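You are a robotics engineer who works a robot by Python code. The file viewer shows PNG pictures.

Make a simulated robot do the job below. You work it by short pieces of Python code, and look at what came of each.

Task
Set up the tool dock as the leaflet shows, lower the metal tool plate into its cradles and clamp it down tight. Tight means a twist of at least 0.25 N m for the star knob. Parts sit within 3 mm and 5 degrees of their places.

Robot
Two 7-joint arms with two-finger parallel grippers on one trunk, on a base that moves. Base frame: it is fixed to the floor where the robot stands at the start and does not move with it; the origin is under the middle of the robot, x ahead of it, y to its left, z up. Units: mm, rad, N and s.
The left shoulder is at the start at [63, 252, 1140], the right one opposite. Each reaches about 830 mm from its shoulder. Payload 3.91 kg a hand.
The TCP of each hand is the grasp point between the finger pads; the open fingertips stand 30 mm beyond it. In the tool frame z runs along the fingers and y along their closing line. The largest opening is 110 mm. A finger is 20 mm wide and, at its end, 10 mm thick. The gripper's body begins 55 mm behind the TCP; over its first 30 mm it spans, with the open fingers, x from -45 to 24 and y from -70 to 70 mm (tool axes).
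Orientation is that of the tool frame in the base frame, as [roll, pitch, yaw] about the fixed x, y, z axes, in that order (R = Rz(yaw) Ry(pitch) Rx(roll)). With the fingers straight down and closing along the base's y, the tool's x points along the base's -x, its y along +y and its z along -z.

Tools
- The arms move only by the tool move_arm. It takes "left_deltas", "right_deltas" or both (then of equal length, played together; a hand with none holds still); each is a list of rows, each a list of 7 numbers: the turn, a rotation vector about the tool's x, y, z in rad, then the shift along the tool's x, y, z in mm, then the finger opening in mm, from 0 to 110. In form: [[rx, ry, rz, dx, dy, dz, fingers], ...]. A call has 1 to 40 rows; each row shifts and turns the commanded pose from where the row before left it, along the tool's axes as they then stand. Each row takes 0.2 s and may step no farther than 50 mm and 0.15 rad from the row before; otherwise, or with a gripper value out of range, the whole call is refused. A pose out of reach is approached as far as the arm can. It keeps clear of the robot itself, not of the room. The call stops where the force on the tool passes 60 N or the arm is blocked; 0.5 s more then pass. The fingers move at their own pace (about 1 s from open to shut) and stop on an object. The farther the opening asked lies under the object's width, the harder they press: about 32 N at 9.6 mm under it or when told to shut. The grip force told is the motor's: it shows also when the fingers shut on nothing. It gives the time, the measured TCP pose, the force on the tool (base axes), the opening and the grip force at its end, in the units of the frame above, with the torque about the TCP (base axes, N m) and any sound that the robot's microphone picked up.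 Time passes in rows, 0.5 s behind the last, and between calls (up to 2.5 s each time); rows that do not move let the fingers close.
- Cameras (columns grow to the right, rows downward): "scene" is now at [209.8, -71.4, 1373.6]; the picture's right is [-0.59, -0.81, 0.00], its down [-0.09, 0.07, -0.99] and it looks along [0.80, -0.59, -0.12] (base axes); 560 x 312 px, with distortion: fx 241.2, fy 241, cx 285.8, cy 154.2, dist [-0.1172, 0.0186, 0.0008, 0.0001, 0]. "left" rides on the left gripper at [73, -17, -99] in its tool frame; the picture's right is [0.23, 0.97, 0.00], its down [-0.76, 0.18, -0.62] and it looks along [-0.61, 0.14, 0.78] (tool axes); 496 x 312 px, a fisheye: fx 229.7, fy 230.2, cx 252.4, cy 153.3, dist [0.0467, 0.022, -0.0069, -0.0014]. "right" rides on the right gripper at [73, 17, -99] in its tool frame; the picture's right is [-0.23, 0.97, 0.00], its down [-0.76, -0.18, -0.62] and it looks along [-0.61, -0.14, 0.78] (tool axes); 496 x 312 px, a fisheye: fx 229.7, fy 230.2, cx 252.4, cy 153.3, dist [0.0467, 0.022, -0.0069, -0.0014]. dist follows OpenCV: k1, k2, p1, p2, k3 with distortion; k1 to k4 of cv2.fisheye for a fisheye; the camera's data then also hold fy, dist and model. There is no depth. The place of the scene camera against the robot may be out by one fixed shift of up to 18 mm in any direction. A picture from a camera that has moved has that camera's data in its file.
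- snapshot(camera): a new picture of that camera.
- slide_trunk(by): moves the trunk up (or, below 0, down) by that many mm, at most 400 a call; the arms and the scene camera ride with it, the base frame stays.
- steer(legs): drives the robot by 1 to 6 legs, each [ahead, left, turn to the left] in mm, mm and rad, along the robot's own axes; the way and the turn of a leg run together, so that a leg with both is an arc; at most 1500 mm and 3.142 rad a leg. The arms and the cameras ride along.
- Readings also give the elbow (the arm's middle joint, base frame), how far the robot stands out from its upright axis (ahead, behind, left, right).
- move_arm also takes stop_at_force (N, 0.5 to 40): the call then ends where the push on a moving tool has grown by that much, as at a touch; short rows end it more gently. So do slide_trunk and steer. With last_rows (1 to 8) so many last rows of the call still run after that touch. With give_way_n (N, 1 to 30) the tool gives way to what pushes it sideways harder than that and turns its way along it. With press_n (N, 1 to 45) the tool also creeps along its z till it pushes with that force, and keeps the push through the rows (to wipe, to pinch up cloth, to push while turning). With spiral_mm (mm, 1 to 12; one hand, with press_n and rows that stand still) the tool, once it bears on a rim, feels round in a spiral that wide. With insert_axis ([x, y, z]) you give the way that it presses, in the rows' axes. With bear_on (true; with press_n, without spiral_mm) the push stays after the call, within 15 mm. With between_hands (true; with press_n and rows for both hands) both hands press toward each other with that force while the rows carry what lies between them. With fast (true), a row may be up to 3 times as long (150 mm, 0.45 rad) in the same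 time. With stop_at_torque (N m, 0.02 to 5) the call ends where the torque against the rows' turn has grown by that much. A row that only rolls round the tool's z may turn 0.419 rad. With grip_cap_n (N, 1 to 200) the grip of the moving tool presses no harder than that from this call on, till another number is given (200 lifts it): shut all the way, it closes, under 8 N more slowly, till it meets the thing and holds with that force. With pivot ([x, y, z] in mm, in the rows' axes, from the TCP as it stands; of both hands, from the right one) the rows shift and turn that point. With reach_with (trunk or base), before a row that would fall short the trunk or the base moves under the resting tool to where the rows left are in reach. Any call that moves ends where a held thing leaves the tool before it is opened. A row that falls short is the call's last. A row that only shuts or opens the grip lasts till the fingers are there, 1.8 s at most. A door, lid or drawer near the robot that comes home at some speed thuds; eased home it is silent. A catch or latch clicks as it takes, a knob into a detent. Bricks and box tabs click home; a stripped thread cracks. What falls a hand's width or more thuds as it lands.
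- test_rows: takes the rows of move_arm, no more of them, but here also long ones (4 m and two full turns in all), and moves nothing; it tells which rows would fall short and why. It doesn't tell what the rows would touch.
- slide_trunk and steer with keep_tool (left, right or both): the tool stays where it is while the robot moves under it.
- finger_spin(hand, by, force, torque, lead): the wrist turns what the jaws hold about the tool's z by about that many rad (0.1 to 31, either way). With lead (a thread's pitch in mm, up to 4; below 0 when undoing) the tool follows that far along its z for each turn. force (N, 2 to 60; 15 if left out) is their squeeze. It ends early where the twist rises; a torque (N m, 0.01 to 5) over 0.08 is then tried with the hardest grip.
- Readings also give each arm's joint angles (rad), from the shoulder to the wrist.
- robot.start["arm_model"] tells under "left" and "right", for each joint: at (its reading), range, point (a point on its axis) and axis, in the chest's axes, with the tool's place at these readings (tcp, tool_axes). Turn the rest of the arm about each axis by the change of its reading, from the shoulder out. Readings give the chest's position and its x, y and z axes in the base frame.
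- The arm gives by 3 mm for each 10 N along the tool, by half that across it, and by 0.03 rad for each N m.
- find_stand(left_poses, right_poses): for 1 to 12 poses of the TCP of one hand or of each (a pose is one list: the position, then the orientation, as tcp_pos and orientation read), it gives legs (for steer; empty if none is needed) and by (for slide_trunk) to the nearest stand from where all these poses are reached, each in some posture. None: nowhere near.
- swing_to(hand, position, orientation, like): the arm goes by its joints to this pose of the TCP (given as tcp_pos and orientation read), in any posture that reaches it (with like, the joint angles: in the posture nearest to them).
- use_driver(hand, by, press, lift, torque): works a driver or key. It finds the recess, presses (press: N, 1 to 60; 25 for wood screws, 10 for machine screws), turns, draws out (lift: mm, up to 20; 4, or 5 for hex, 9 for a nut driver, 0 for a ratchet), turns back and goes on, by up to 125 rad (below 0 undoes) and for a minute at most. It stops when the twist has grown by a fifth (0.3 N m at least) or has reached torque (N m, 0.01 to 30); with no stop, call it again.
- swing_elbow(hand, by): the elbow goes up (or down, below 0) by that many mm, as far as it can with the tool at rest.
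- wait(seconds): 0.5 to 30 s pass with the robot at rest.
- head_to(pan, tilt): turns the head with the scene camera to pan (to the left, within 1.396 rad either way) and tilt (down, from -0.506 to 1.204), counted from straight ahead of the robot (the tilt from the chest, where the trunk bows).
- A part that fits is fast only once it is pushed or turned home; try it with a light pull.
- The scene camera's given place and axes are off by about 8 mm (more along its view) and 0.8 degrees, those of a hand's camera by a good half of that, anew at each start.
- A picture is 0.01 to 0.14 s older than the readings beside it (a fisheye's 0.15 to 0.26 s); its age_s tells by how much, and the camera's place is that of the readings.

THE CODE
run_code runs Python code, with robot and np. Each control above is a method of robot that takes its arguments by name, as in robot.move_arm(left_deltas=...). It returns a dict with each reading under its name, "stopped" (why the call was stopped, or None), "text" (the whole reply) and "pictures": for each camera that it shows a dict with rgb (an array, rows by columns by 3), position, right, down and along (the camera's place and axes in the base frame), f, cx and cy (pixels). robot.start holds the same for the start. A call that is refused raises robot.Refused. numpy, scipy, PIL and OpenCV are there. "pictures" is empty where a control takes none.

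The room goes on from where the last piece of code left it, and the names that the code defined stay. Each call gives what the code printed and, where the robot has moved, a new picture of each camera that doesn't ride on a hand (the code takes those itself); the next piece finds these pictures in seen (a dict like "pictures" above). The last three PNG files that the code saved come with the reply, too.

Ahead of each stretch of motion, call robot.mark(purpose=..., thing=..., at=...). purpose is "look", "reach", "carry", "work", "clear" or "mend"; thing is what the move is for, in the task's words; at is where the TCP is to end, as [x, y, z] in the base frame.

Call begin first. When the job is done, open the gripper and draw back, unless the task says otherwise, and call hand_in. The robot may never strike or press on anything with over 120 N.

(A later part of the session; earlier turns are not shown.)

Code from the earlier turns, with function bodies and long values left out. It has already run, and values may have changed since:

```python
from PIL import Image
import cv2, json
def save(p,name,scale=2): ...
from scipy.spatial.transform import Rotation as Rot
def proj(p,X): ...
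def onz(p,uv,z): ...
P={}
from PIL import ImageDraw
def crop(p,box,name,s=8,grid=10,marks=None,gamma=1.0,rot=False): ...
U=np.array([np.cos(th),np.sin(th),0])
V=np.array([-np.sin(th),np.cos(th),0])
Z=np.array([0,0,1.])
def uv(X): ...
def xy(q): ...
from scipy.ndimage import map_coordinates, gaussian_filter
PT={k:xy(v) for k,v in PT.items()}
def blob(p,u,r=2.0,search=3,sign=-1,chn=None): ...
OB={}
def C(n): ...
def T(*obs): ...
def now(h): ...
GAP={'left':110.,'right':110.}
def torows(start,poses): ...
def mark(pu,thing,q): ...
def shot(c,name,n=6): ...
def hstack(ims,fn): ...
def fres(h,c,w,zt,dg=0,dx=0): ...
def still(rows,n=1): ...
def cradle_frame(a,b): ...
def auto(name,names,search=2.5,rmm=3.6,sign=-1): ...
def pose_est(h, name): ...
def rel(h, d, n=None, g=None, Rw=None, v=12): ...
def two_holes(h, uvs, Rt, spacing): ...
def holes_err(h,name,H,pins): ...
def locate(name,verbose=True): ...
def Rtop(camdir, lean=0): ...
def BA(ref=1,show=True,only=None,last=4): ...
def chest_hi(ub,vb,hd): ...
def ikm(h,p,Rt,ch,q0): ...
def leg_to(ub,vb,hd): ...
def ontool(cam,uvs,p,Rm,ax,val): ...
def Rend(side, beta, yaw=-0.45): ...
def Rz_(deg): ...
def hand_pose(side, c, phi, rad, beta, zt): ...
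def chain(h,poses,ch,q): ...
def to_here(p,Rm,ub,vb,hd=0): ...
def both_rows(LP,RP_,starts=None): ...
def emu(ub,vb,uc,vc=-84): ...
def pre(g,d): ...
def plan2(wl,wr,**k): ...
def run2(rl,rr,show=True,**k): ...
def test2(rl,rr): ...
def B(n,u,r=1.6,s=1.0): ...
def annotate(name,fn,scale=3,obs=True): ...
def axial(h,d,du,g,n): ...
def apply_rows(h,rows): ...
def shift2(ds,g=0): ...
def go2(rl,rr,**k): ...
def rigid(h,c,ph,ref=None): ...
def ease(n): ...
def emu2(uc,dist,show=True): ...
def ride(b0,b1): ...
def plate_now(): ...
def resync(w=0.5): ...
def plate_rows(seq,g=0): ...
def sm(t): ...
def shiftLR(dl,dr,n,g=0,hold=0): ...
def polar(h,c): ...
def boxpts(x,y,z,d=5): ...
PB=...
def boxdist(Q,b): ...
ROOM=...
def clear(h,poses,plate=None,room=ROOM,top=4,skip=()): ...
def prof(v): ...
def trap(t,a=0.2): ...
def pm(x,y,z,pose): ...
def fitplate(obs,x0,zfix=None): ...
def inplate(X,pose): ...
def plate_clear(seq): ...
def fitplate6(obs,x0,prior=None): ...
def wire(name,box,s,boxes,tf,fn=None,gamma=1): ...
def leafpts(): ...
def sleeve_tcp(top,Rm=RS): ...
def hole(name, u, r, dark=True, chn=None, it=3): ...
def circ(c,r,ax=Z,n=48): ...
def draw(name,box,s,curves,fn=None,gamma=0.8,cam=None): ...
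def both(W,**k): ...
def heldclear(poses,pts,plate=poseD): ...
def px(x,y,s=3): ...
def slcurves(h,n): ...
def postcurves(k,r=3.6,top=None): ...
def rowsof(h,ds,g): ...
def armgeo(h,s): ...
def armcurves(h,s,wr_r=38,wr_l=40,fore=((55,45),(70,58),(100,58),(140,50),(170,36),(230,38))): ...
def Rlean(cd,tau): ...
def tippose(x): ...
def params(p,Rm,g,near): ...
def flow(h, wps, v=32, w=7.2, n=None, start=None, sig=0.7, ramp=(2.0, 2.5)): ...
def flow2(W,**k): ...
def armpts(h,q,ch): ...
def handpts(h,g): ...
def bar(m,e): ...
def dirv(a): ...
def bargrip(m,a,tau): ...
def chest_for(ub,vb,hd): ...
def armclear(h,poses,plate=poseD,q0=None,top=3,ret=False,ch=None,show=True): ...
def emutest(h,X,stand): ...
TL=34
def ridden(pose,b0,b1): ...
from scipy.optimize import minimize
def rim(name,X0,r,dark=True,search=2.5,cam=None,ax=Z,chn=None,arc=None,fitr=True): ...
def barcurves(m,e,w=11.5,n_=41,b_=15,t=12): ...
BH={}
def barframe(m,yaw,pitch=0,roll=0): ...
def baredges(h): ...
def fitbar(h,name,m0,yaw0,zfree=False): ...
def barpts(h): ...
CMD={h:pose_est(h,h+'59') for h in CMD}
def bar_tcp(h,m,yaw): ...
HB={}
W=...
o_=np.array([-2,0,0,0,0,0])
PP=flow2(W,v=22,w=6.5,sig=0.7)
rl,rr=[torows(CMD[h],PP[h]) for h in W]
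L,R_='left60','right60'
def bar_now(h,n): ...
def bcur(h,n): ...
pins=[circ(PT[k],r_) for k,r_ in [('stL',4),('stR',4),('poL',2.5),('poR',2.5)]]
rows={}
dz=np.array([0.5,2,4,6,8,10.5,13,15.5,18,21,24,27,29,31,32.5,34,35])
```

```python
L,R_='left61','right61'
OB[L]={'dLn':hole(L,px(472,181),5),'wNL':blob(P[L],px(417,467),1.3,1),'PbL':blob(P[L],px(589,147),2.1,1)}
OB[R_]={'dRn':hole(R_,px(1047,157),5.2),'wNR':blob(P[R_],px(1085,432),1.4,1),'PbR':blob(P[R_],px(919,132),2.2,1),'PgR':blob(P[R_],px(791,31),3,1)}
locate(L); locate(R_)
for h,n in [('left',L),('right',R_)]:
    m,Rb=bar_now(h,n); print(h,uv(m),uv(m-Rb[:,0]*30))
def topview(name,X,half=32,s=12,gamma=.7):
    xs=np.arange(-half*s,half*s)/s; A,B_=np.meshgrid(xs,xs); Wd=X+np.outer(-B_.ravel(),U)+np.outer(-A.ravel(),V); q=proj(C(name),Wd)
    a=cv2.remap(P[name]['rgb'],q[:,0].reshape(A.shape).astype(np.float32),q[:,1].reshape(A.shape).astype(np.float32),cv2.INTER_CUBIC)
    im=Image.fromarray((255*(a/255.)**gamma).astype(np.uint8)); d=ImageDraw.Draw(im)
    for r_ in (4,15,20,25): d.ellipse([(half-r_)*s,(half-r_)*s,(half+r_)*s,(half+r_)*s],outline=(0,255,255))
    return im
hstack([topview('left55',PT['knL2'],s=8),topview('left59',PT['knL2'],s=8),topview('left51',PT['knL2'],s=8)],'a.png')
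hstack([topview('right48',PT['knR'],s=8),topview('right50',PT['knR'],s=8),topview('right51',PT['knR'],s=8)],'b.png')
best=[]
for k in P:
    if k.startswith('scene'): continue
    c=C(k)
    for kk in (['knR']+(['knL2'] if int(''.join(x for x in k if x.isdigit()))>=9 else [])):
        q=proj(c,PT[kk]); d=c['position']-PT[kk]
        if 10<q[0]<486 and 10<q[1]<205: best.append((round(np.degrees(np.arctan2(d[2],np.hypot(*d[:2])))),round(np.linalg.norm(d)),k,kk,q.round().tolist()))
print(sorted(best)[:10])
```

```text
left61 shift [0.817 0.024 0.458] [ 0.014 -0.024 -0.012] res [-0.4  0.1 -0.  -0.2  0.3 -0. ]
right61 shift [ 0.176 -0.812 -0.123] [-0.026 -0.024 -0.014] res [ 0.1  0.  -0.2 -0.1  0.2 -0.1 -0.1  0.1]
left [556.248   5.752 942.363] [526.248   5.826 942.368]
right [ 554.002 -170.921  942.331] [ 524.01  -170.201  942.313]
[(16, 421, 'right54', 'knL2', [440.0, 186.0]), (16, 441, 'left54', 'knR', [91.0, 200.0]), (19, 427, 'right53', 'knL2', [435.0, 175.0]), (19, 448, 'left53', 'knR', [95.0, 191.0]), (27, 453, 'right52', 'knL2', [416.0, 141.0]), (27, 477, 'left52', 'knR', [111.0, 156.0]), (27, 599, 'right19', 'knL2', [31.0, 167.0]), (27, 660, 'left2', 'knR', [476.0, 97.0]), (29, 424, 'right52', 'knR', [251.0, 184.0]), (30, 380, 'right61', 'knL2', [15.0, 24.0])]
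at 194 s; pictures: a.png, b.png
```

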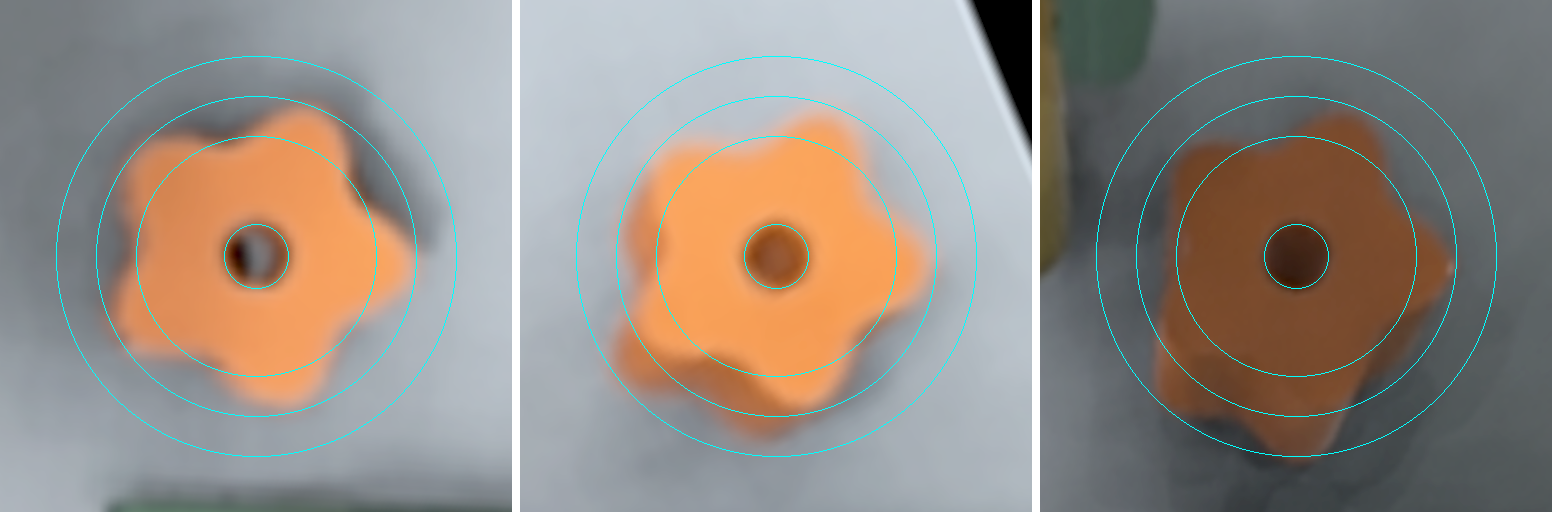

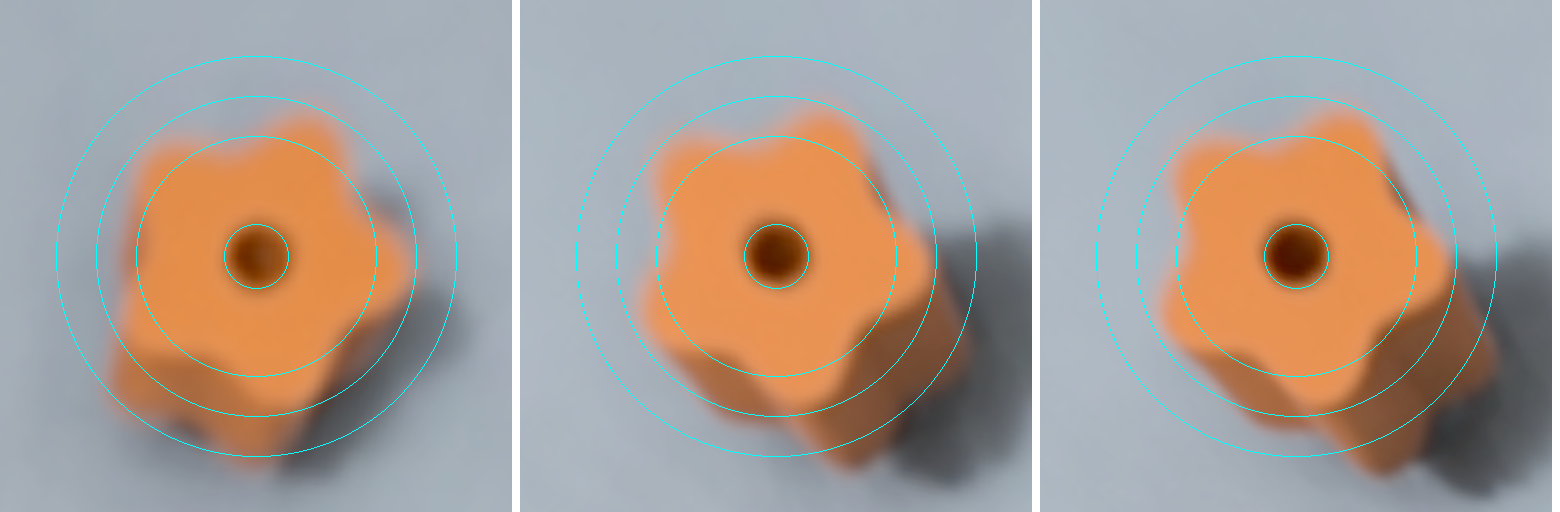

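```python
def star(c,az,R=19.3,rv=13.6,n=120):
    t=np.linspace(0,2*np.pi,n+1); r_=(R+rv)/2+(R-rv)/2*np.cos(5*t); a=t+np.radians(az); return c+np.outer(r_*np.cos(a),U)+np.outer(r_*np.sin(a),V)
hstack([draw('right51',(340,55,425,140),8,[star(PT['knR'],-95),star(PT['knR']-Z*11,-95)]),draw('right48',(380,40,440,105),10,[star(PT['knR'],-95),star(PT['knR']-Z*11,-95)])],'a.png')
poseD=(np.array([636.2,-83.2,891.0]),-90.6)
ROOM['barL']=((512,598),(-7,18),(929,942.5)); ROOM['barR']=((510,596),(-183,-159),(929,942.5))
def knobpose(top,cd,tau,off=0,g=40):
    # pad's middle on the knob's axis at the star's mid height; fingertip 12 mm under its top
    Rm=Rlean(cd,tau); t=np.radians(tau); tip=top-Z*12+xy(dirv(cd))*6.5*np.tan(t)+Rm[:,1]*off
    return tip-27*Rm[:,2],Rm,g
def minclear(h,pose,skip=('stL','stR','slvL','slvR')):
    p,Rm,g=pose; best=(1e9,)
    for pn,pts in handpts(h,g).items():
        Wd=p+pts@Rm.T; Wu=np.c_[Wd@U,Wd@V,Wd[:,2]]; c,a=poseD; a=np.radians(a); D=Wu-c; L=np.c_[D[:,0]*np.cos(a)+D[:,1]*np.sin(a),-D[:,0]*np.sin(a)+D[:,1]*np.cos(a),D[:,2]]
        for k,b in PB.items(): best=min(best,(round(float(boxdist(L,b)),1),pn,k))
    return best
for h,k in [('left','stL'),('right','stR')]:
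    for tau in (22,28,34):
        print(h,tau)
        for zt in (981,968):
            print('   ',zt,[(cd,)+minclear(h,knobpose(np.r_[PT[k][:2],zt],cd,tau,g=48))[::2] for cd in (-90,-80,-72,-60,-45,0,45,60,72,80,90)])
```

```text
left 22
    981 [(-90, 0.9, 'horn'), (-80, 3.1, 'horn'), (-72, 6.4, 'horn'), (-60, 11.1, 'bridge'), (-45, 14.0, 'bridge'), (0, 27.7, 'fit'), (45, 13.6, 'bridge'), (60, 4.8, 'hbody'), (72, -0.5, 'hbody'), (80, -3.3, 'hbody'), (90, -8.5, 'hbody')]
    968 [(-90, 0.9, 'horn'), (-80, 3.1, 'horn'), (-72, 6.4, 'horn'), (-60, 10.1, 'bridge'), (-45, 15.9, 'bridge'), (0, 19.8, 'fit'), (45, 5.8, 'fit'), (60, 3.1, 'fit'), (72, -3.2, 'hbody'), (80, -6.2, 'hbody'), (90, -8.5, 'hbody')]
left 28
    981 [(-90, 1.0, 'horn'), (-80, 4.6, 'horn'), (-72, 8.9, 'horn'), (-60, 10.6, 'bridge'), (-45, 13.4, 'bridge'), (0, 28.1, 'fit'), (45, 13.0, 'bridge'), (60, 7.9, 'hbody'), (72, 0.5, 'hbody'), (80, -3.0, 'hbody'), (90, -8.5, 'hbody')]
    968 [(-90, 1.0, 'horn'), (-80, 4.6, 'horn'), (-72, 7.8, 'bridge'), (-60, 11.2, 'bridge'), (-45, 17.0, 'legs'), (0, 19.8, 'fit'), (45, 5.7, 'fit'), (60, 2.3, 'fit'), (72, -0.8, 'hbody'), (80, -4.9, 'hbody'), (90, -8.5, 'hbody')]
left 34
    981 [(-90, 1.1, 'horn'), (-80, 6.0, 'horn'), (-72, 9.7, 'bridge'), (-60, 10.1, 'bridge'), (-45, 12.8, 'bridge'), (0, 28.6, 'fit'), (45, 12.5, 'bridge'), (60, 10.0, 'bridge'), (72, 1.5, 'hbody'), (80, -3.0, 'hbody'), (90, -8.5, 'hbody')]
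    968 [(-90, 1.1, 'horn'), (-80, 6.0, 'horn'), (-72, 8.5, 'bridge'), (-60, 12.2, 'bridge'), (-45, 16.6, 'legs'), (0, 19.8, 'fit'), (45, 5.3, 'fit'), (60, 2.0, 'fit'), (72, 1.5, 'hbody'), (80, -3.7, 'hbody'), (90, -8.5, 'hbody')]
right 22
    981 [(-90, 0.3, 'pf2'), (-80, 5.3, 'pf2'), (-72, 7.6, 'pf2'), (-60, 11.1, 'bridge'), (-45, 14.0, 'bridge'), (0, 33.6, 'bridge'), (45, 13.7, 'bridge'), (60, 11.0, 'bridge'), (72, 4.8, 'pf1'), (80, 1.8, 'pf1'), (90, -0.4, 'pf1')]
    968 [(-90, -1.6, 'pbody'), (-80, 0.9, 'pbody'), (-72, 6.5, 'pbody'), (-60, 10.1, 'bridge'), (-45, 16.0, 'bridge'), (0, 34.1, 'base'), (45, 15.4, 'bridge'), (60, 9.7, 'bridge'), (72, 4.8, 'pf1'), (80, 1.8, 'pf1'), (90, -0.4, 'pf1')]
right 28
    981 [(-90, 0.3, 'pf2'), (-80, 5.3, 'pf2'), (-72, 8.0, 'pf2'), (-60, 10.6, 'bridge'), (-45, 13.4, 'bridge'), (0, 33.0, 'bridge'), (45, 13.1, 'bridge'), (60, 10.5, 'bridge'), (72, 10.1, 'bridge'), (80, 3.1, 'pf1'), (90, -0.4, 'pf1')]
    968 [(-90, -4.3, 'pbody'), (-80, -0.2, 'pbody'), (-72, 6.3, 'pbody'), (-60, 11.2, 'bridge'), (-45, 17.0, 'legs'), (0, 34.7, 'base'), (45, 16.7, 'legs'), (60, 10.8, 'bridge'), (72, 7.6, 'bridge'), (80, 3.1, 'pf1'), (90, -0.4, 'pf1')]
right 34
    981 [(-90, 0.3, 'pf2'), (-80, 5.3, 'pf2'), (-72, 9.7, 'bridge'), (-60, 10.1, 'bridge'), (-45, 12.8, 'bridge'), (0, 32.4, 'bridge'), (45, 12.5, 'bridge'), (60, 10.0, 'bridge'), (72, 9.7, 'bridge'), (80, 7.7, 'pf1'), (90, -0.4, 'pf1')]
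    968 [(-90, -5.1, 'pbody'), (-80, 0.4, 'pbody'), (-72, 6.2, 'pbody'), (-60, 12.3, 'bridge'), (-45, 16.6, 'legs'), (0, 35.2, 'base'), (45, 16.3, 'legs'), (60, 11.8, 'bridge'), (72, 8.2, 'bridge'), (80, 6.7, 'bridge'), (90, -0.4, 'pf1')]
at 194 s; pictures: a.png
```

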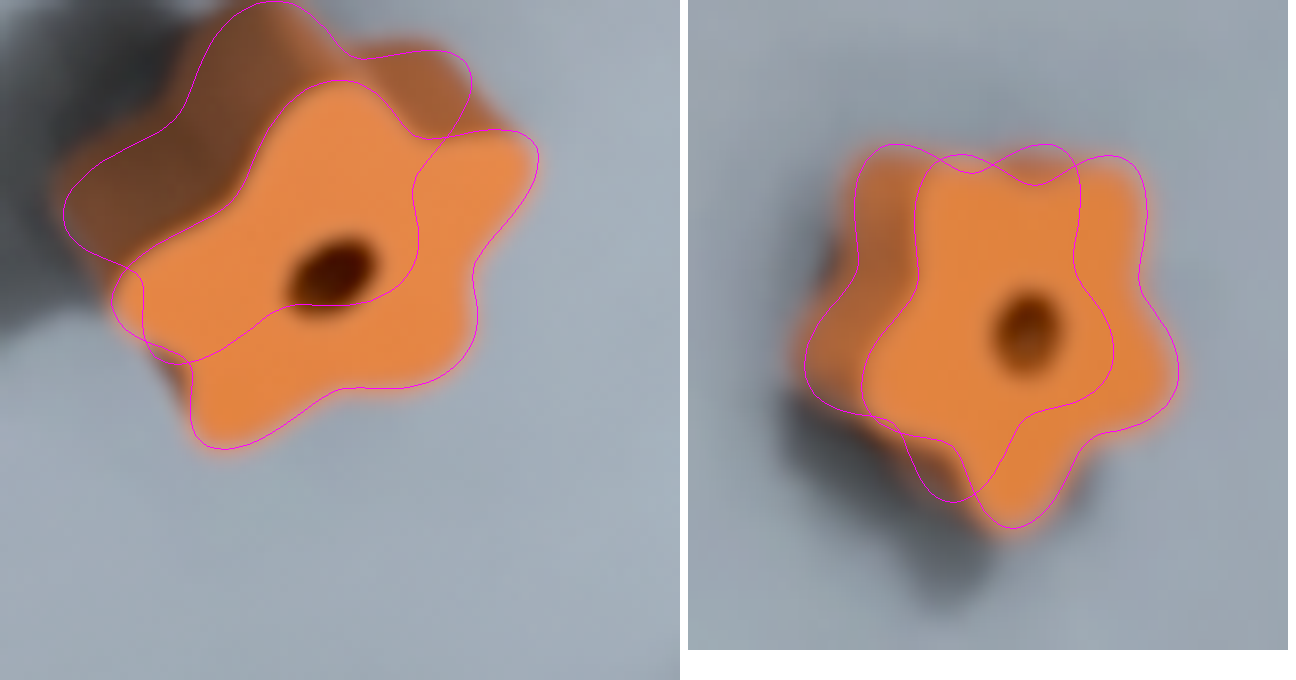

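```python
print('fittings',[uv(onz(C('left61'),px(*q),946)).round() for q in [(886,246),(866,232),(908,236),(1067,298)]],[uv(onz(C('right61'),px(*q),946)).round() for q in [(167,412),(275,366)]])
print(T(('left61',px(887,232)),('right61',px(167,402))),T(('left61',px(1067,285)),('right61',px(274,355))))
TK=25; kaz={'left':-95,'right':-95}; cdK={'left':-77,'right':67}; kn={'left':'knL2','right':'knR'}
def kparams(top,cd,off=0,g=46,dz=0): 
    p,Rm,_=knobpose(top+Z*dz,cd,TK,off); return params(p,Rm,g,cd)
gK={'left':kparams(PT['knL2'],-77,1.35,dz=4.5),'right':kparams(PT['knR'],67,1.35)}; print(gK)
GAP['left']=GAP['right']=40; CMD={h:pose_est(h,h+'61') for h in CMD}
tl=params(*CMD['left'],40,0); tr=params(*CMD['right'],40,0)
def back(x,d,g=None,v=None):
    y=np.array(x,float); t=np.radians(y[4]); y[:3]+=d*(np.array([0,0,np.cos(t)])-dirv(y[3])*np.sin(t)); 
    if g is not None: y[5]=g
    return list(y)+([v] if v else [])
W={'left':[back(tl,40,40,18),[538,22,977,-28,32,42],[548,65,977,-55,30,44],[580,140,975,-70,27,48],[690,150,952,-77,TK,50],back(gK['left'],40,50),back(gK['left'],22,50,14)],
   'right':[back(tr,38,40,18),[540,-228,977,24,23,42],[570,-315,975,55,24,46],[700,-325,958,67,TK,50],back(gK['right'],50,50),back(gK['right'],26,50,14)]}
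PP=flow2(W,v=28,w=7)
ROOM2={k:v for k,v in ROOM.items() if k not in('knL','knR')}
for h in W:
    ext=[tippose(gK[h])]; clear(h,PP[h]+ext,poseD,room=ROOM2,top=6); armclear(h,PP[h]+ext)
rl,rr=[torows(CMD[h],PP[h]) for h in W]
for r_ in (rl,rr): print(np.linalg.norm(np.array(r_)[:,3:6],axis=1).round(0),np.linalg.norm(np.array(r_)[:,:3],axis=1).max())
ok=test2(*[torows(CMD[h],PP[h]+[tippose(gK[h])]) for h in W])
```

```text
fittings [array([588., -16., 946.]), array([590., -11., 946.]), array([591., -21., 946.]), array([587., -62., 946.])] [array([588., -19., 946.]), array([589., -65., 946.])]
(array([591.3, -16.8, 943.1]), [array([-0.1,  0.5]), array([-0.2, -0.4])]) (array([591.3, -62.8, 942.9]), [array([ 0. , -0.1]), array([0., 0.])])
{'left': array([751.061,  86.429, 879.624, -77.   ,  25.   ,  46.   ]), 'right': array([ 793.302, -217.579,  875.195,   67.   ,   25.   ,   46.   ])}
left [((2.5, 24), ('finger', 'board')), ((5.9, 24), ('finger', 'crL')), ((6.9, 0), ('finger', 'barL')), ((12.3, 2), ('finger', 'stL')), ((13.5, 24), ('finger', 'table')), ((13.7, 0), ('finger', 'slvL'))]
 arm left [((71, 24), ('wrist', 'hblk')), ((84, 21), ('wrist', 'shelf')), ((94, 24), ('wrist', 'bridge'))] q [ 1.51  0.6  -1.71  1.24 -1.34  0.93 -0.83] elbow [ 485.  334. 1176.] err 0.0
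right [((7.8, 0), ('finger', 'barR')), ((9.1, 24), ('finger', 'table')), ((11.2, 2), ('finger', 'stR')), ((13.2, 21), ('cam', 'shelf')), ((15.5, 0), ('finger', 'slvR')), ((17.5, 24), ('body', 'crR'))]
 arm right [((69, 21), ('wrist', 'shelf')), ((76, 24), ('wrist', 'pblk')), ((85, 24), ('wrist', 'bridge'))] q [ 1.5   0.45 -1.71  1.05 -1.37  0.89 -0.67] elbow [ 505. -450. 1169.] err 0.0
[ 6. 15. 13.  7.  6.  6.  7. 10. 12. 12. 15. 21. 27. 25. 24. 26. 27. 26. 25. 26. 25. 20.  9.  3.] 0.11748705165024563
[ 6. 14. 13. 13. 16. 17. 18. 20. 21. 21. 20. 21. 25. 27. 27. 26. 24. 26. 27. 27. 22. 17.  9.  3.] 0.11686752054369376
25 rows: every row is in reach
at 194 s; pictures: scene
```

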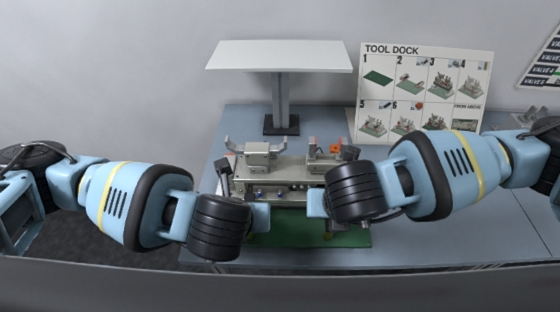

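```python
PB['fit']=((-72,-15),(-50,-25),(46,58))
mark('clear','black bars',uv(PP['left'][2][0]))
op=[[0,0,0,0,0,0,40]]
r=go2(op,op)
mark('reach','star knobs',uv(tippose(gK['left'])[0]))
r=go2(still(rl),still(rr))
shot('scene','scene62'); shot('left','left62'); shot('right','right62')
save(P['left62'],'a.png',3); save(P['right62'],'b.png',3); crop(P['scene62'],(180,80,410,260),'c.png',s=6)
```

```text
t 194.1 stopped: None
  >> left joints allow a turn about the tool's z of: [5.585, -1.571]
  >> right joints allow a turn about the tool's z of: [1.745, -5.411]
  left uvz [538.2   6.5 959.5] F [-1.1 -0.3  0.5] T [0.01 0.   0.04] gap 40.1 grip 0.0 q [ 1.38  0.52 -1.73  2.32 -2.6   1.7   1.8 ]
  right uvz [ 542.5 -169.4  962. ] F [-0.4  0.5  0. ] T [-0.02 -0.   -0.02] gap 40.4 grip 0.0 q [ 1.53  0.52 -1.76  2.24 -2.27  1.54  1.8 ]
t 199.4 stopped: None
  >> left joints allow a turn about the tool's z of: [2.094, -4.189]
  >> right joints allow a turn about the tool's z of: [4.014, -2.269]
  left uvz [744.3 105.7 923.8] F [-0.2 -0.4  0.8] T [-0.01  0.02  0.02] gap 49.8 grip 0.1 q [ 1.62  0.63 -1.86  1.3  -1.23  0.87 -0.83]
  right uvz [ 783.6 -237.3  920.8] F [-0.1 -0.  -0.7] T [-0.04  0.02  0.  ] gap 49.4 grip 0.1 q [ 1.54  0.5  -1.72  1.13 -1.36  0.91 -0.65]
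at 199 s; pictures: scene, a.png, b.png, c.png
```

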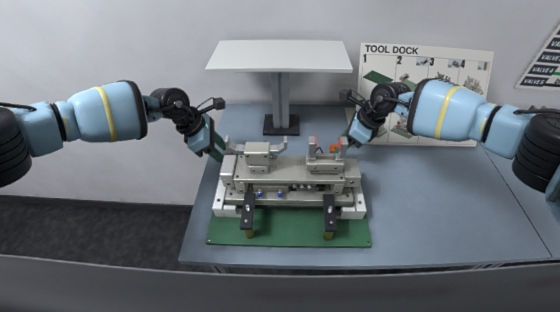

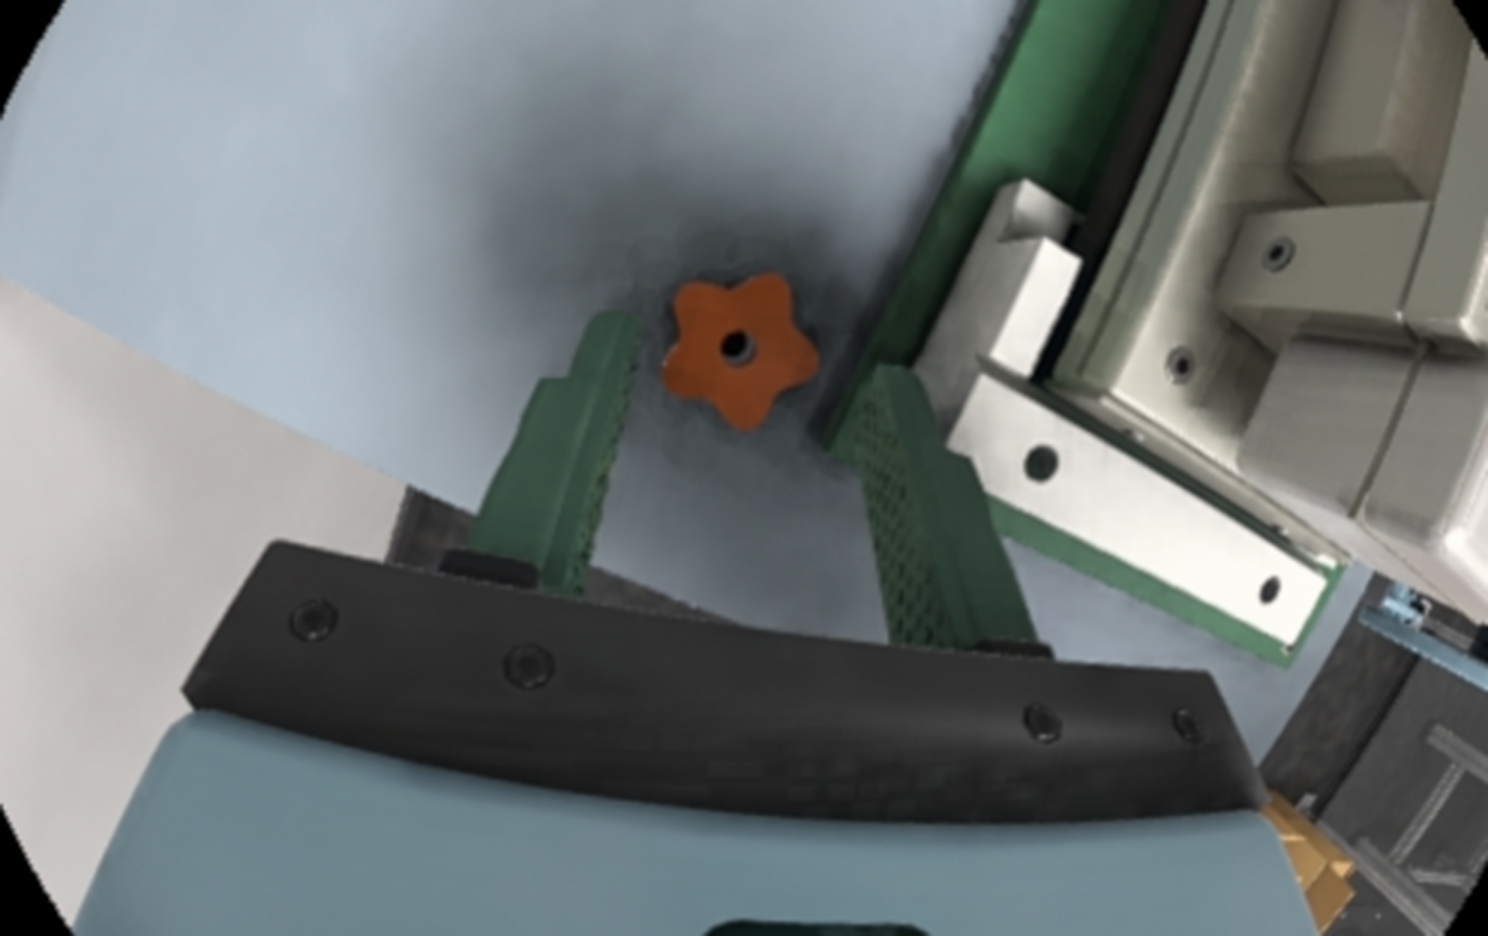

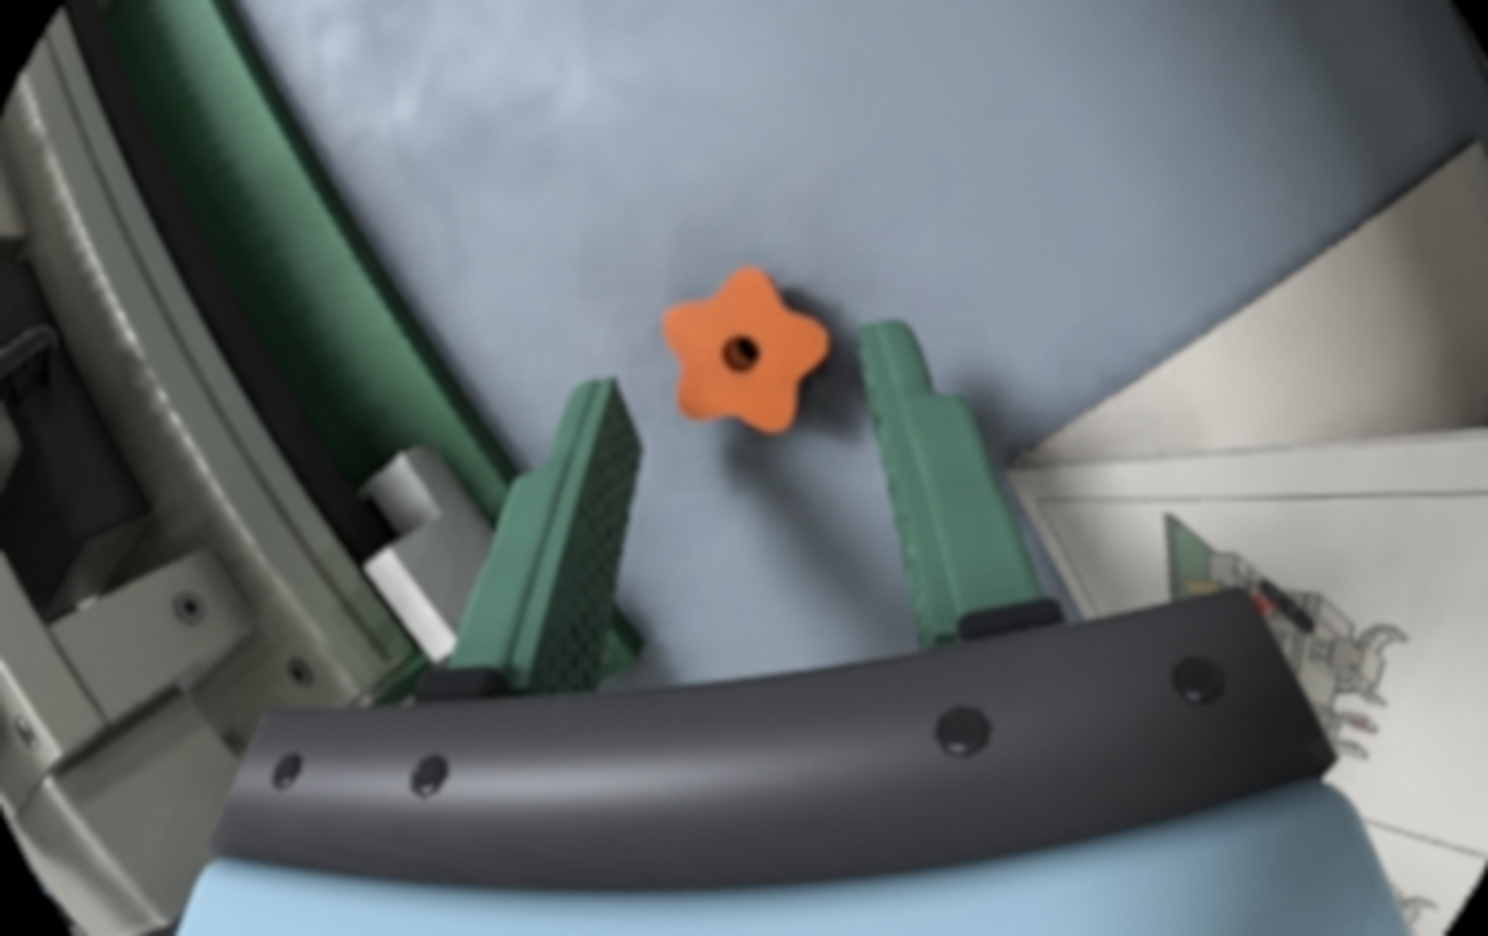

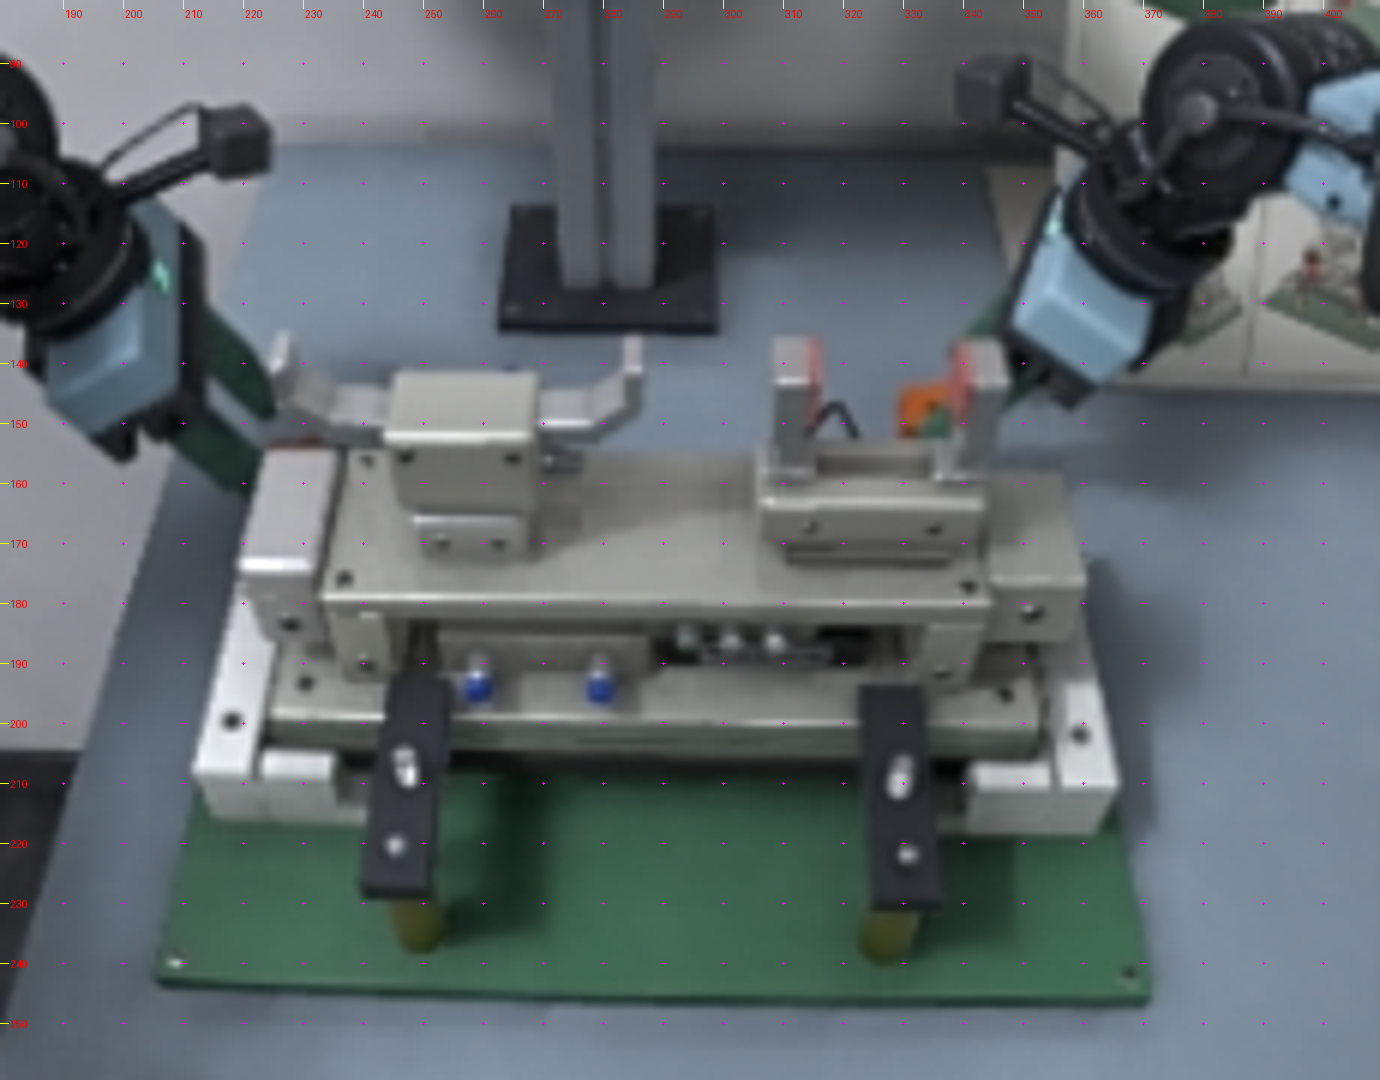

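```python
def fitstar(name,X0,az0=None,zfree=False,cam=None,show=True,skip=None):
    # fits the outline (top and lower rim) of the orange star; returns top centre and lobe azimuth
    c=cam or C(name); a=c['rgb'].astype(float)+4; g=gaussian_filter(np.clip(np.log(a[...,0]/a[...,2]),0,0.9),0.6)
    t=np.linspace(0,2*np.pi,100,endpoint=False); rr_=16.55+2.95*np.cos(5*t); dr=-14.75*np.sin(5*t)
    def sc(x):
        X=X0+xy([x[0],x[1],x[3] if zfree else 0]); an=t+np.radians(x[2]); er=np.outer(np.cos(an),U)+np.outer(np.sin(an),V); et=np.cross(Z,er)
        N=er*rr_[:,None]-et*dr[:,None]; N/=np.linalg.norm(N,axis=1)[:,None]; Q=X+er*rr_[:,None]
        Q=Q-Z*12.5*(np.einsum('ij,ij->i',N,c['position']-Q)>0)[:,None]
        f=lambda Y:map_coordinates(g,proj(c,Y)[:,::-1].T,order=1,mode='nearest')
        return -np.mean(f(Q-N*.7)-f(Q+N*.7))
    k=4 if zfree else 3
    G=[(sc([i,j,z,0]),i,j,z) for i in(-1.5,0,1.5) for j in(-1.5,0,1.5) for z in (np.arange(0,72,6) if az0 is None else [az0-6,az0,az0+6])]; _,i,j,z=min(G)
    x0=np.array([i,j,z,0.])[:k]; s=minimize(sc,x0,method='Nelder-Mead',options=dict(initial_simplex=x0+np.vstack([np.zeros(k),np.diag([.5,.5,2,1.5][:k])]),xatol=.02,fatol=1e-5))
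    x=s.x; X=X0+xy([x[0],x[1],x[3] if zfree else 0])
    if show: print(name,'star',uv(X).round(2),'az',round(x[2],1),'score',round(-s.fun,3))
    return X,x[2]
OB['left62']={'dLf':hole('left62',px(1041,463),5.3),'dLn':hole('left62',px(1270,589),3.6),'knL2':rim('left62',PT['knL2'],3.9,search=3)[0]}
OB['right62']={'knR':rim('right62',PT['knR'],3.9,search=3)[0]}
locate('left62'); locate('right62'); ims=[]
for h in CMD:
    n=h+'62'; X,az=fitstar(n,PT[kn[h]],-95); fitstar(n,PT[kn[h]],-95,zfree=True); kaz[h]=az; print(uv(PT[kn[h]]))
    q=proj(C(n),X).round().astype(int); ims.append(draw(n,(q[0]-36,q[1]-36,q[0]+36,q[1]+36),9,[star(X,az,19.5),star(X-Z*12.5,az,19.5),circ(PT[kn[h]],3.9)]))
    print(params(*pose_est(h,n),0,cdK[h]))
hstack(ims,'a.png')
```

```text
left62 shift [-0.121 -0.749 -0.264] [-0.032  0.005 -0.104] res [-0.   0.1 -0.2  0.3  0.2 -0.4]
right62 shift [ 0.7    1.408 -0.118] [ 0.017 -0.012 -0.003] res [-0.  -0.1]
left62 star [751.82  89.53 887.12] az -94.8 score 0.496
left62 star [752.16  89.42 890.13] az -94.9 score 0.517
[751.694  89.686 887.124]
[747.825  93.646 899.853 -76.797  25.223   0.   ]
right62 star [ 791.43 -220.41  887.19] az -97.3 score 0.449
right62 star [ 791.4  -220.41  887.02] az -97.3 score 0.449
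[ 790.875 -219.841  887.195]
[ 788.819 -226.495  896.045   67.102   25.198    0.   ]
at 199 s; pictures: a.png
```

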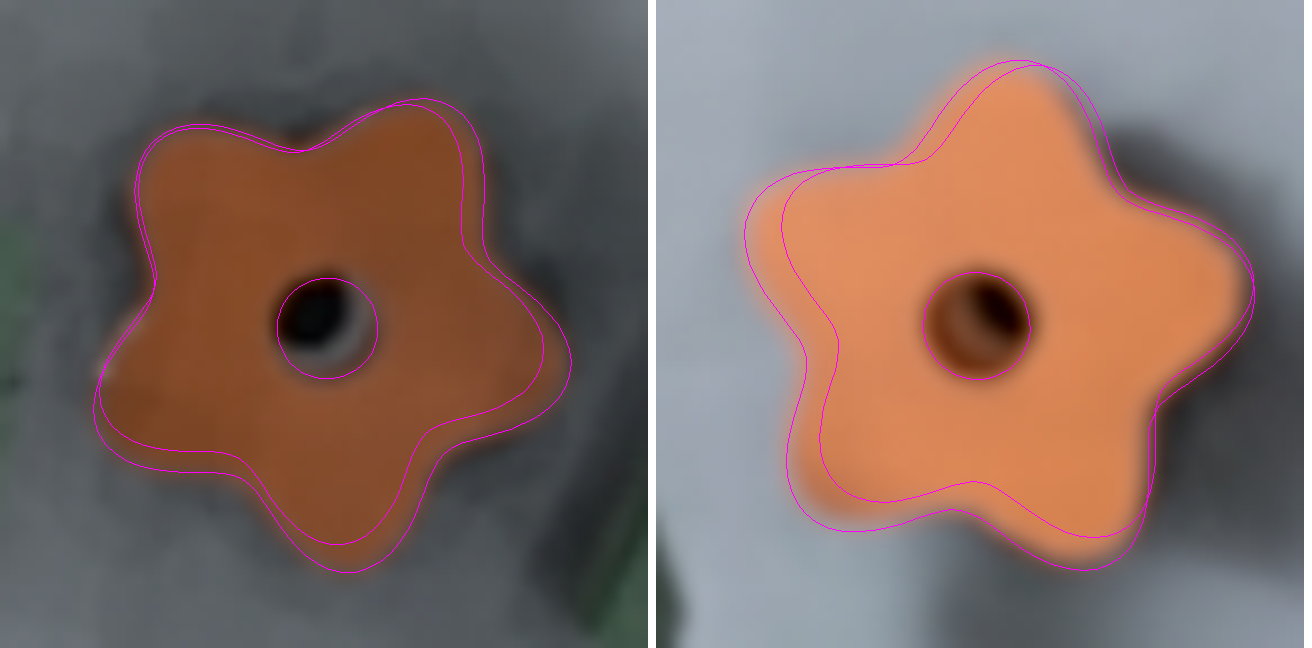

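```python
cdK={'left':-76.8,'right':64.7}
gK={'left':kparams(PT['knL2'],cdK['left'],1.2,g=45,dz=4.5),'right':kparams(PT['knR'],cdK['right'],1.35,g=46)}
CMD={h:pose_est(h,h+'62') for h in CMD}
W={h:[back(gK[h],11,gK[h][5]),list(gK[h])] for h in CMD}
PP=flow2(W,v=6,ramp=(1,1.5)); rl,rr=[torows(CMD[h],PP[h]) for h in W]
r=go2(rl,rr,stop_at_force=3)
if not r['stopped']:
    r=run2([[0,0,0,0,0,0,26]],[[0,0,0,0,0,0,26]])
shot('scene','scene63'); shot('left','left63'); shot('right','right63')
hstack([draw('left63',(200,80,300,180),8,[]),draw('right63',(200,80,300,180),8,[])],'a.png')
```

```text
t 201.3 stopped: None
  >> left joints allow a turn about the tool's z of: [2.094, -4.189]
  >> right joints allow a turn about the tool's z of: [4.014, -2.269]
  left uvz [747.8  99.7 903.4] F [-0.5  0.   1.3] T [ 0.03  0.01 -0.03] gap 45.0 grip 0.0 q [ 1.58  0.59 -1.85  1.24 -1.23  0.86 -0.85]
  right uvz [ 787.6 -228.8  901.6] F [0.1 0.1 0.3] T [0.01 0.   0.01] gap 46.6 grip 0.0 q [ 1.53  0.46 -1.77  1.09 -1.36  0.84 -0.61]
t 201.9 stopped: None
  >> left joints allow a turn about the tool's z of: [2.094, -4.189]
  >> right joints allow a turn about the tool's z of: [4.014, -2.269]
  left uvz [747.7  99.8 903.3] F [-0.6  0.1  0.6] T [-0.02 -0.    0.02] gap 34.6 grip 26.6 q [ 1.58  0.59 -1.85  1.24 -1.23  0.86 -0.85]
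  right uvz [ 787.6 -228.9  901.7] F [-0.9 -0.6  0.6] T [-0.01  0.03  0.  ] gap 34.3 grip 28.9 q [ 1.53  0.46 -1.77  1.09 -1.35  0.84 -0.61]
at 202 s; pictures: scene, a.png
```

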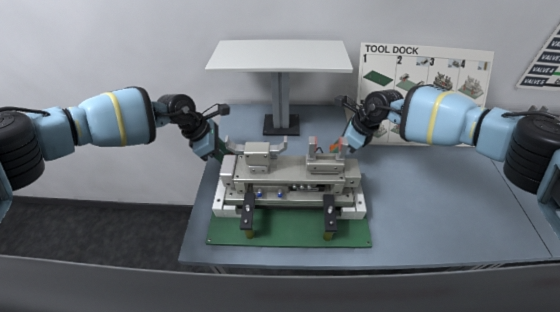

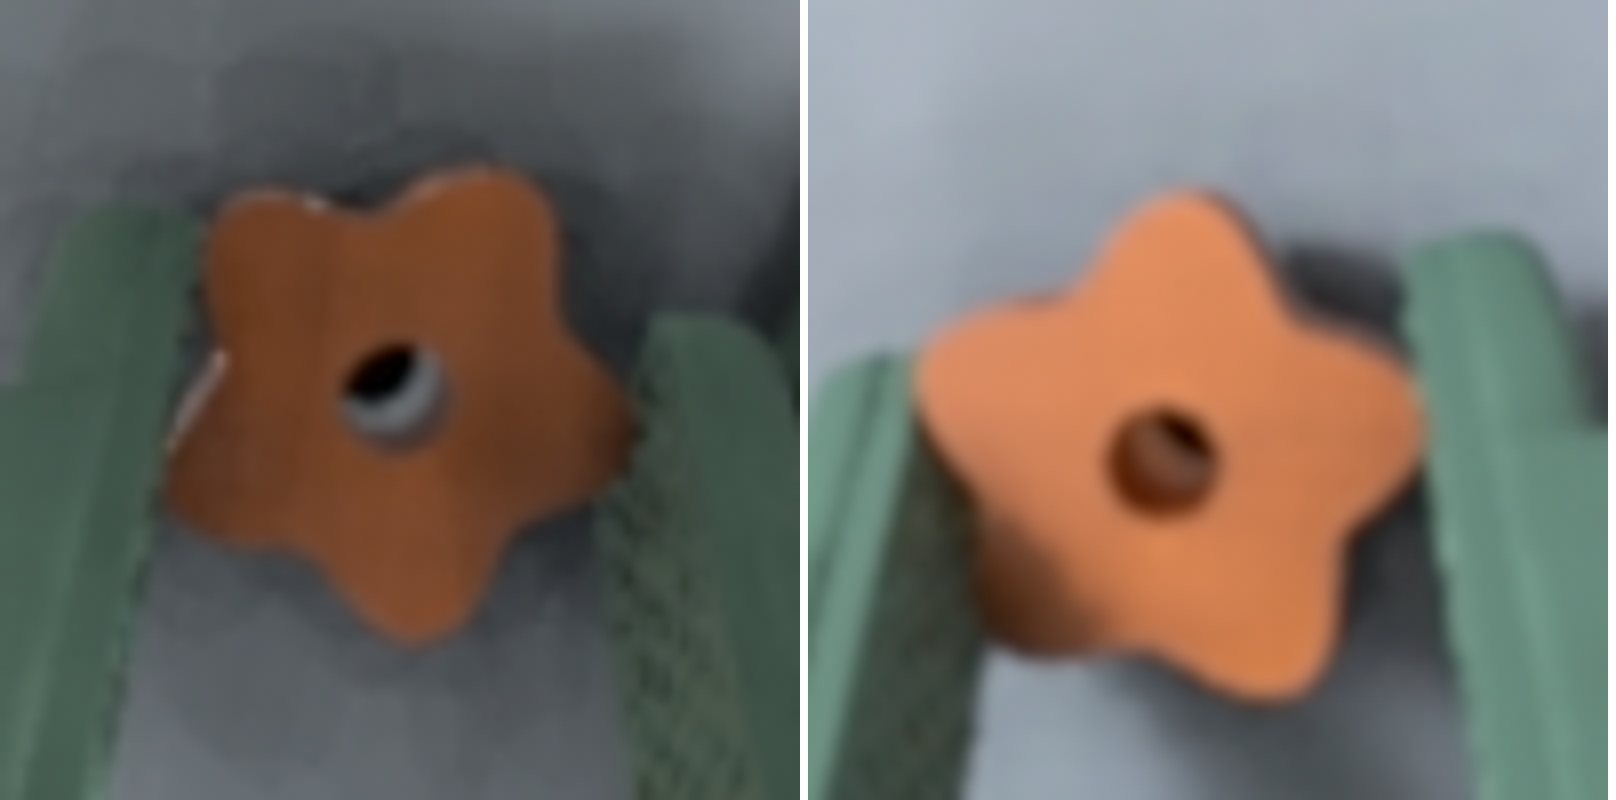

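```python
OB['left63']={'dLf':hole('left63',proj(C('left63'),PT['dLf']),6),'dLn':hole('left63',proj(C('left63'),PT['dLn']),3.5)}; locate('left63')
KH={}; ims=[]
for h in CMD:
    n=h+'63'; u,X,r_=rim(n,PT[kn[h]],4.0,search=3); Xs,az=fitstar(n,X,kaz[h]); p,Rm=pose_est(h,n)
    KH[h]=(Rm.T@(X-p),Rm.T@Z); print(h,uv(X),r_,'in hand',KH[h],'cd',params(p,Rm,0,cdK[h])[3])
    q=proj(C(n),X).round().astype(int); ims.append(draw(n,(q[0]-38,q[1]-38,q[0]+38,q[1]+38),9,[star(X,az,19.5),circ(X,4),circ(X-Z*26,4)]))
hstack(ims,'a.png')
def kpose(h,top,cd,g=26):
    # tool pose that puts the held knob upright with its top centre at top
    Rm=Rlean(cd,TK); a=Rm@KH[h][1]; Rm=Rot.from_rotvec(np.cross(a,Z)).as_matrix()@Rm; return top-Rm@KH[h][0],Rm,g
cd0={'left':45,'right':54}; stud={'left':'stL','right':'stR'}
HK={h:params(*kpose(h,PT[stud[h]]+Z*31,cd0[h]),0) for h in CMD}; print(HK)
CMD={h:pose_est(h,h+'63') for h in CMD}; tl=params(*CMD['left'],26,-77); tr=params(*CMD['right'],26,65)
W={'left':[list(tl+[2,4,22,0,0,0])+[12],[735,130,945,-77,TK,26],[645,152,985,-72,TK,26],[572,122,990,-58,TK,26],[546,55,988,-30,TK,26],[548,16,985,8,TK,26],HK['left']],
   'right':[list(tr+[-3,-4,20,0,0,0])+[12],[755,-275,935,65,TK,26],[690,-322,970,64,TK,26],[580,-305,985,60,TK,26],[550,-235,985,56,TK,26],[551,-190,981,54,TK,26],HK['right']]}
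PP=flow2(W,v=28,w=7.3)
def knobpts(h): return np.vstack([circ(KH[h][0]-KH[h][1]*d,r_,KH[h][1],16) for d,r_ in((0,19.5),(12.5,19.5),(26,10))])
ROOM.pop('knL'); ROOM.pop('knR')
for h in W:
    clear(h,[(p,Rm,35) for p,Rm,g in PP[h]],poseD,top=4); armclear(h,PP[h]); heldclear(PP[h],knobpts(h))
rl,rr=[torows(CMD[h],PP[h]) for h in W]
for r_ in (rl,rr): print(np.linalg.norm(np.array(r_)[:,3:6],axis=1).round(0),np.linalg.norm(np.array(r_)[:,:3],axis=1).max())
ok=test2(*[torows(CMD[h],PP[h]+[kpose(h,PT[stud[h]]+Z*z,cd0[h]-a) for z,a in [(25,0),(25,36),(25,72),(25,108),(25,54),(13,0),(13,36),(13,72),(13,108)]]) for h in W])
```

```text
left63 shift [-0.06  -0.05  -0.551] [-0.003 -0.012 -0.02 ] res [ 0.1 -0.1 -0.1  0.1]
left63 star [751.38  89.72 887.12] az -94.5 score 0.533
left [751.339  89.828 887.124] 4.125547176132989 in hand (array([ 1.974, -0.89 , 18.526]), array([ 0.419,  0.006, -0.908])) cd -76.79372768459677
right63 star [ 788.3  -220.19  887.19] az -97.2 score 0.405
right [ 788.718 -219.713  887.195] 3.8224260560132706 in hand (array([ 2.221, -1.746, 16.125]), array([ 0.425,  0.005, -0.905])) cd 64.94093951002836
{'left': array([558.167,   6.22 , 977.367,  45.001,  24.751,  26.   ]), 'right': array([ 557.377, -169.977,  975.215,   54.   ,   25.165,   26.   ])}
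left [((7.2, 0), ('finger', 'board')), ((12.1, 0), ('finger', 'crL')), ((16.3, 26), ('finger', 'stL')), ((16.4, 0), ('finger', 'table'))]
 arm left [((73, 0), ('wrist', 'hblk')), ((82, 2), ('wrist', 'shelf')), ((82, 26), ('wrist', 'horn'))] q [ 1.6   0.32 -1.67  2.07 -2.01  1.87  2.52] elbow [ 524.  248. 1198.] err 0.0
 held [((3.9, 26), 'stL'), ((15.7, 0), 'board'), ((17.3, 26), 'barL'), ((26.6, 26), 'bridge')]
right [((12.9, 0), ('finger', 'table')), ((14.1, 26), ('finger', 'stR')), ((15.0, 26), ('finger', 'bridge')), ((19.2, 26), ('finger', 'legs'))]
 arm right [((72, 0), ('wrist', 'pblk')), ((75, 1), ('wrist', 'shelf')), ((76, 26), ('wrist', 'pf1'))] q [ 1.7   0.78 -1.8   2.28 -2.04  1.04  0.68] elbow [ 460. -544. 1231.] err 0.0
 held [((4.0, 26), 'stR'), ((17.5, 26), 'barR'), ((26.8, 26), 'bridge'), ((30.9, 26), 'legs')]
[ 4. 11. 17. 24. 25. 26. 28. 27. 26. 27. 27. 22. 20. 20. 18. 14. 10.  9.  9.  8.  7.  5.  4.  4.  4.  3.  1.] 0.12483645646932613
[ 3.  7. 10. 13. 16. 18. 18. 18. 18. 19. 18. 17. 17. 18. 19. 19. 18. 17. 16. 17. 19. 18. 18. 18. 18. 12.  5.] 0.016827994109424767
36 rows: every row is in reach
at 202 s; pictures: scene, a.png
```

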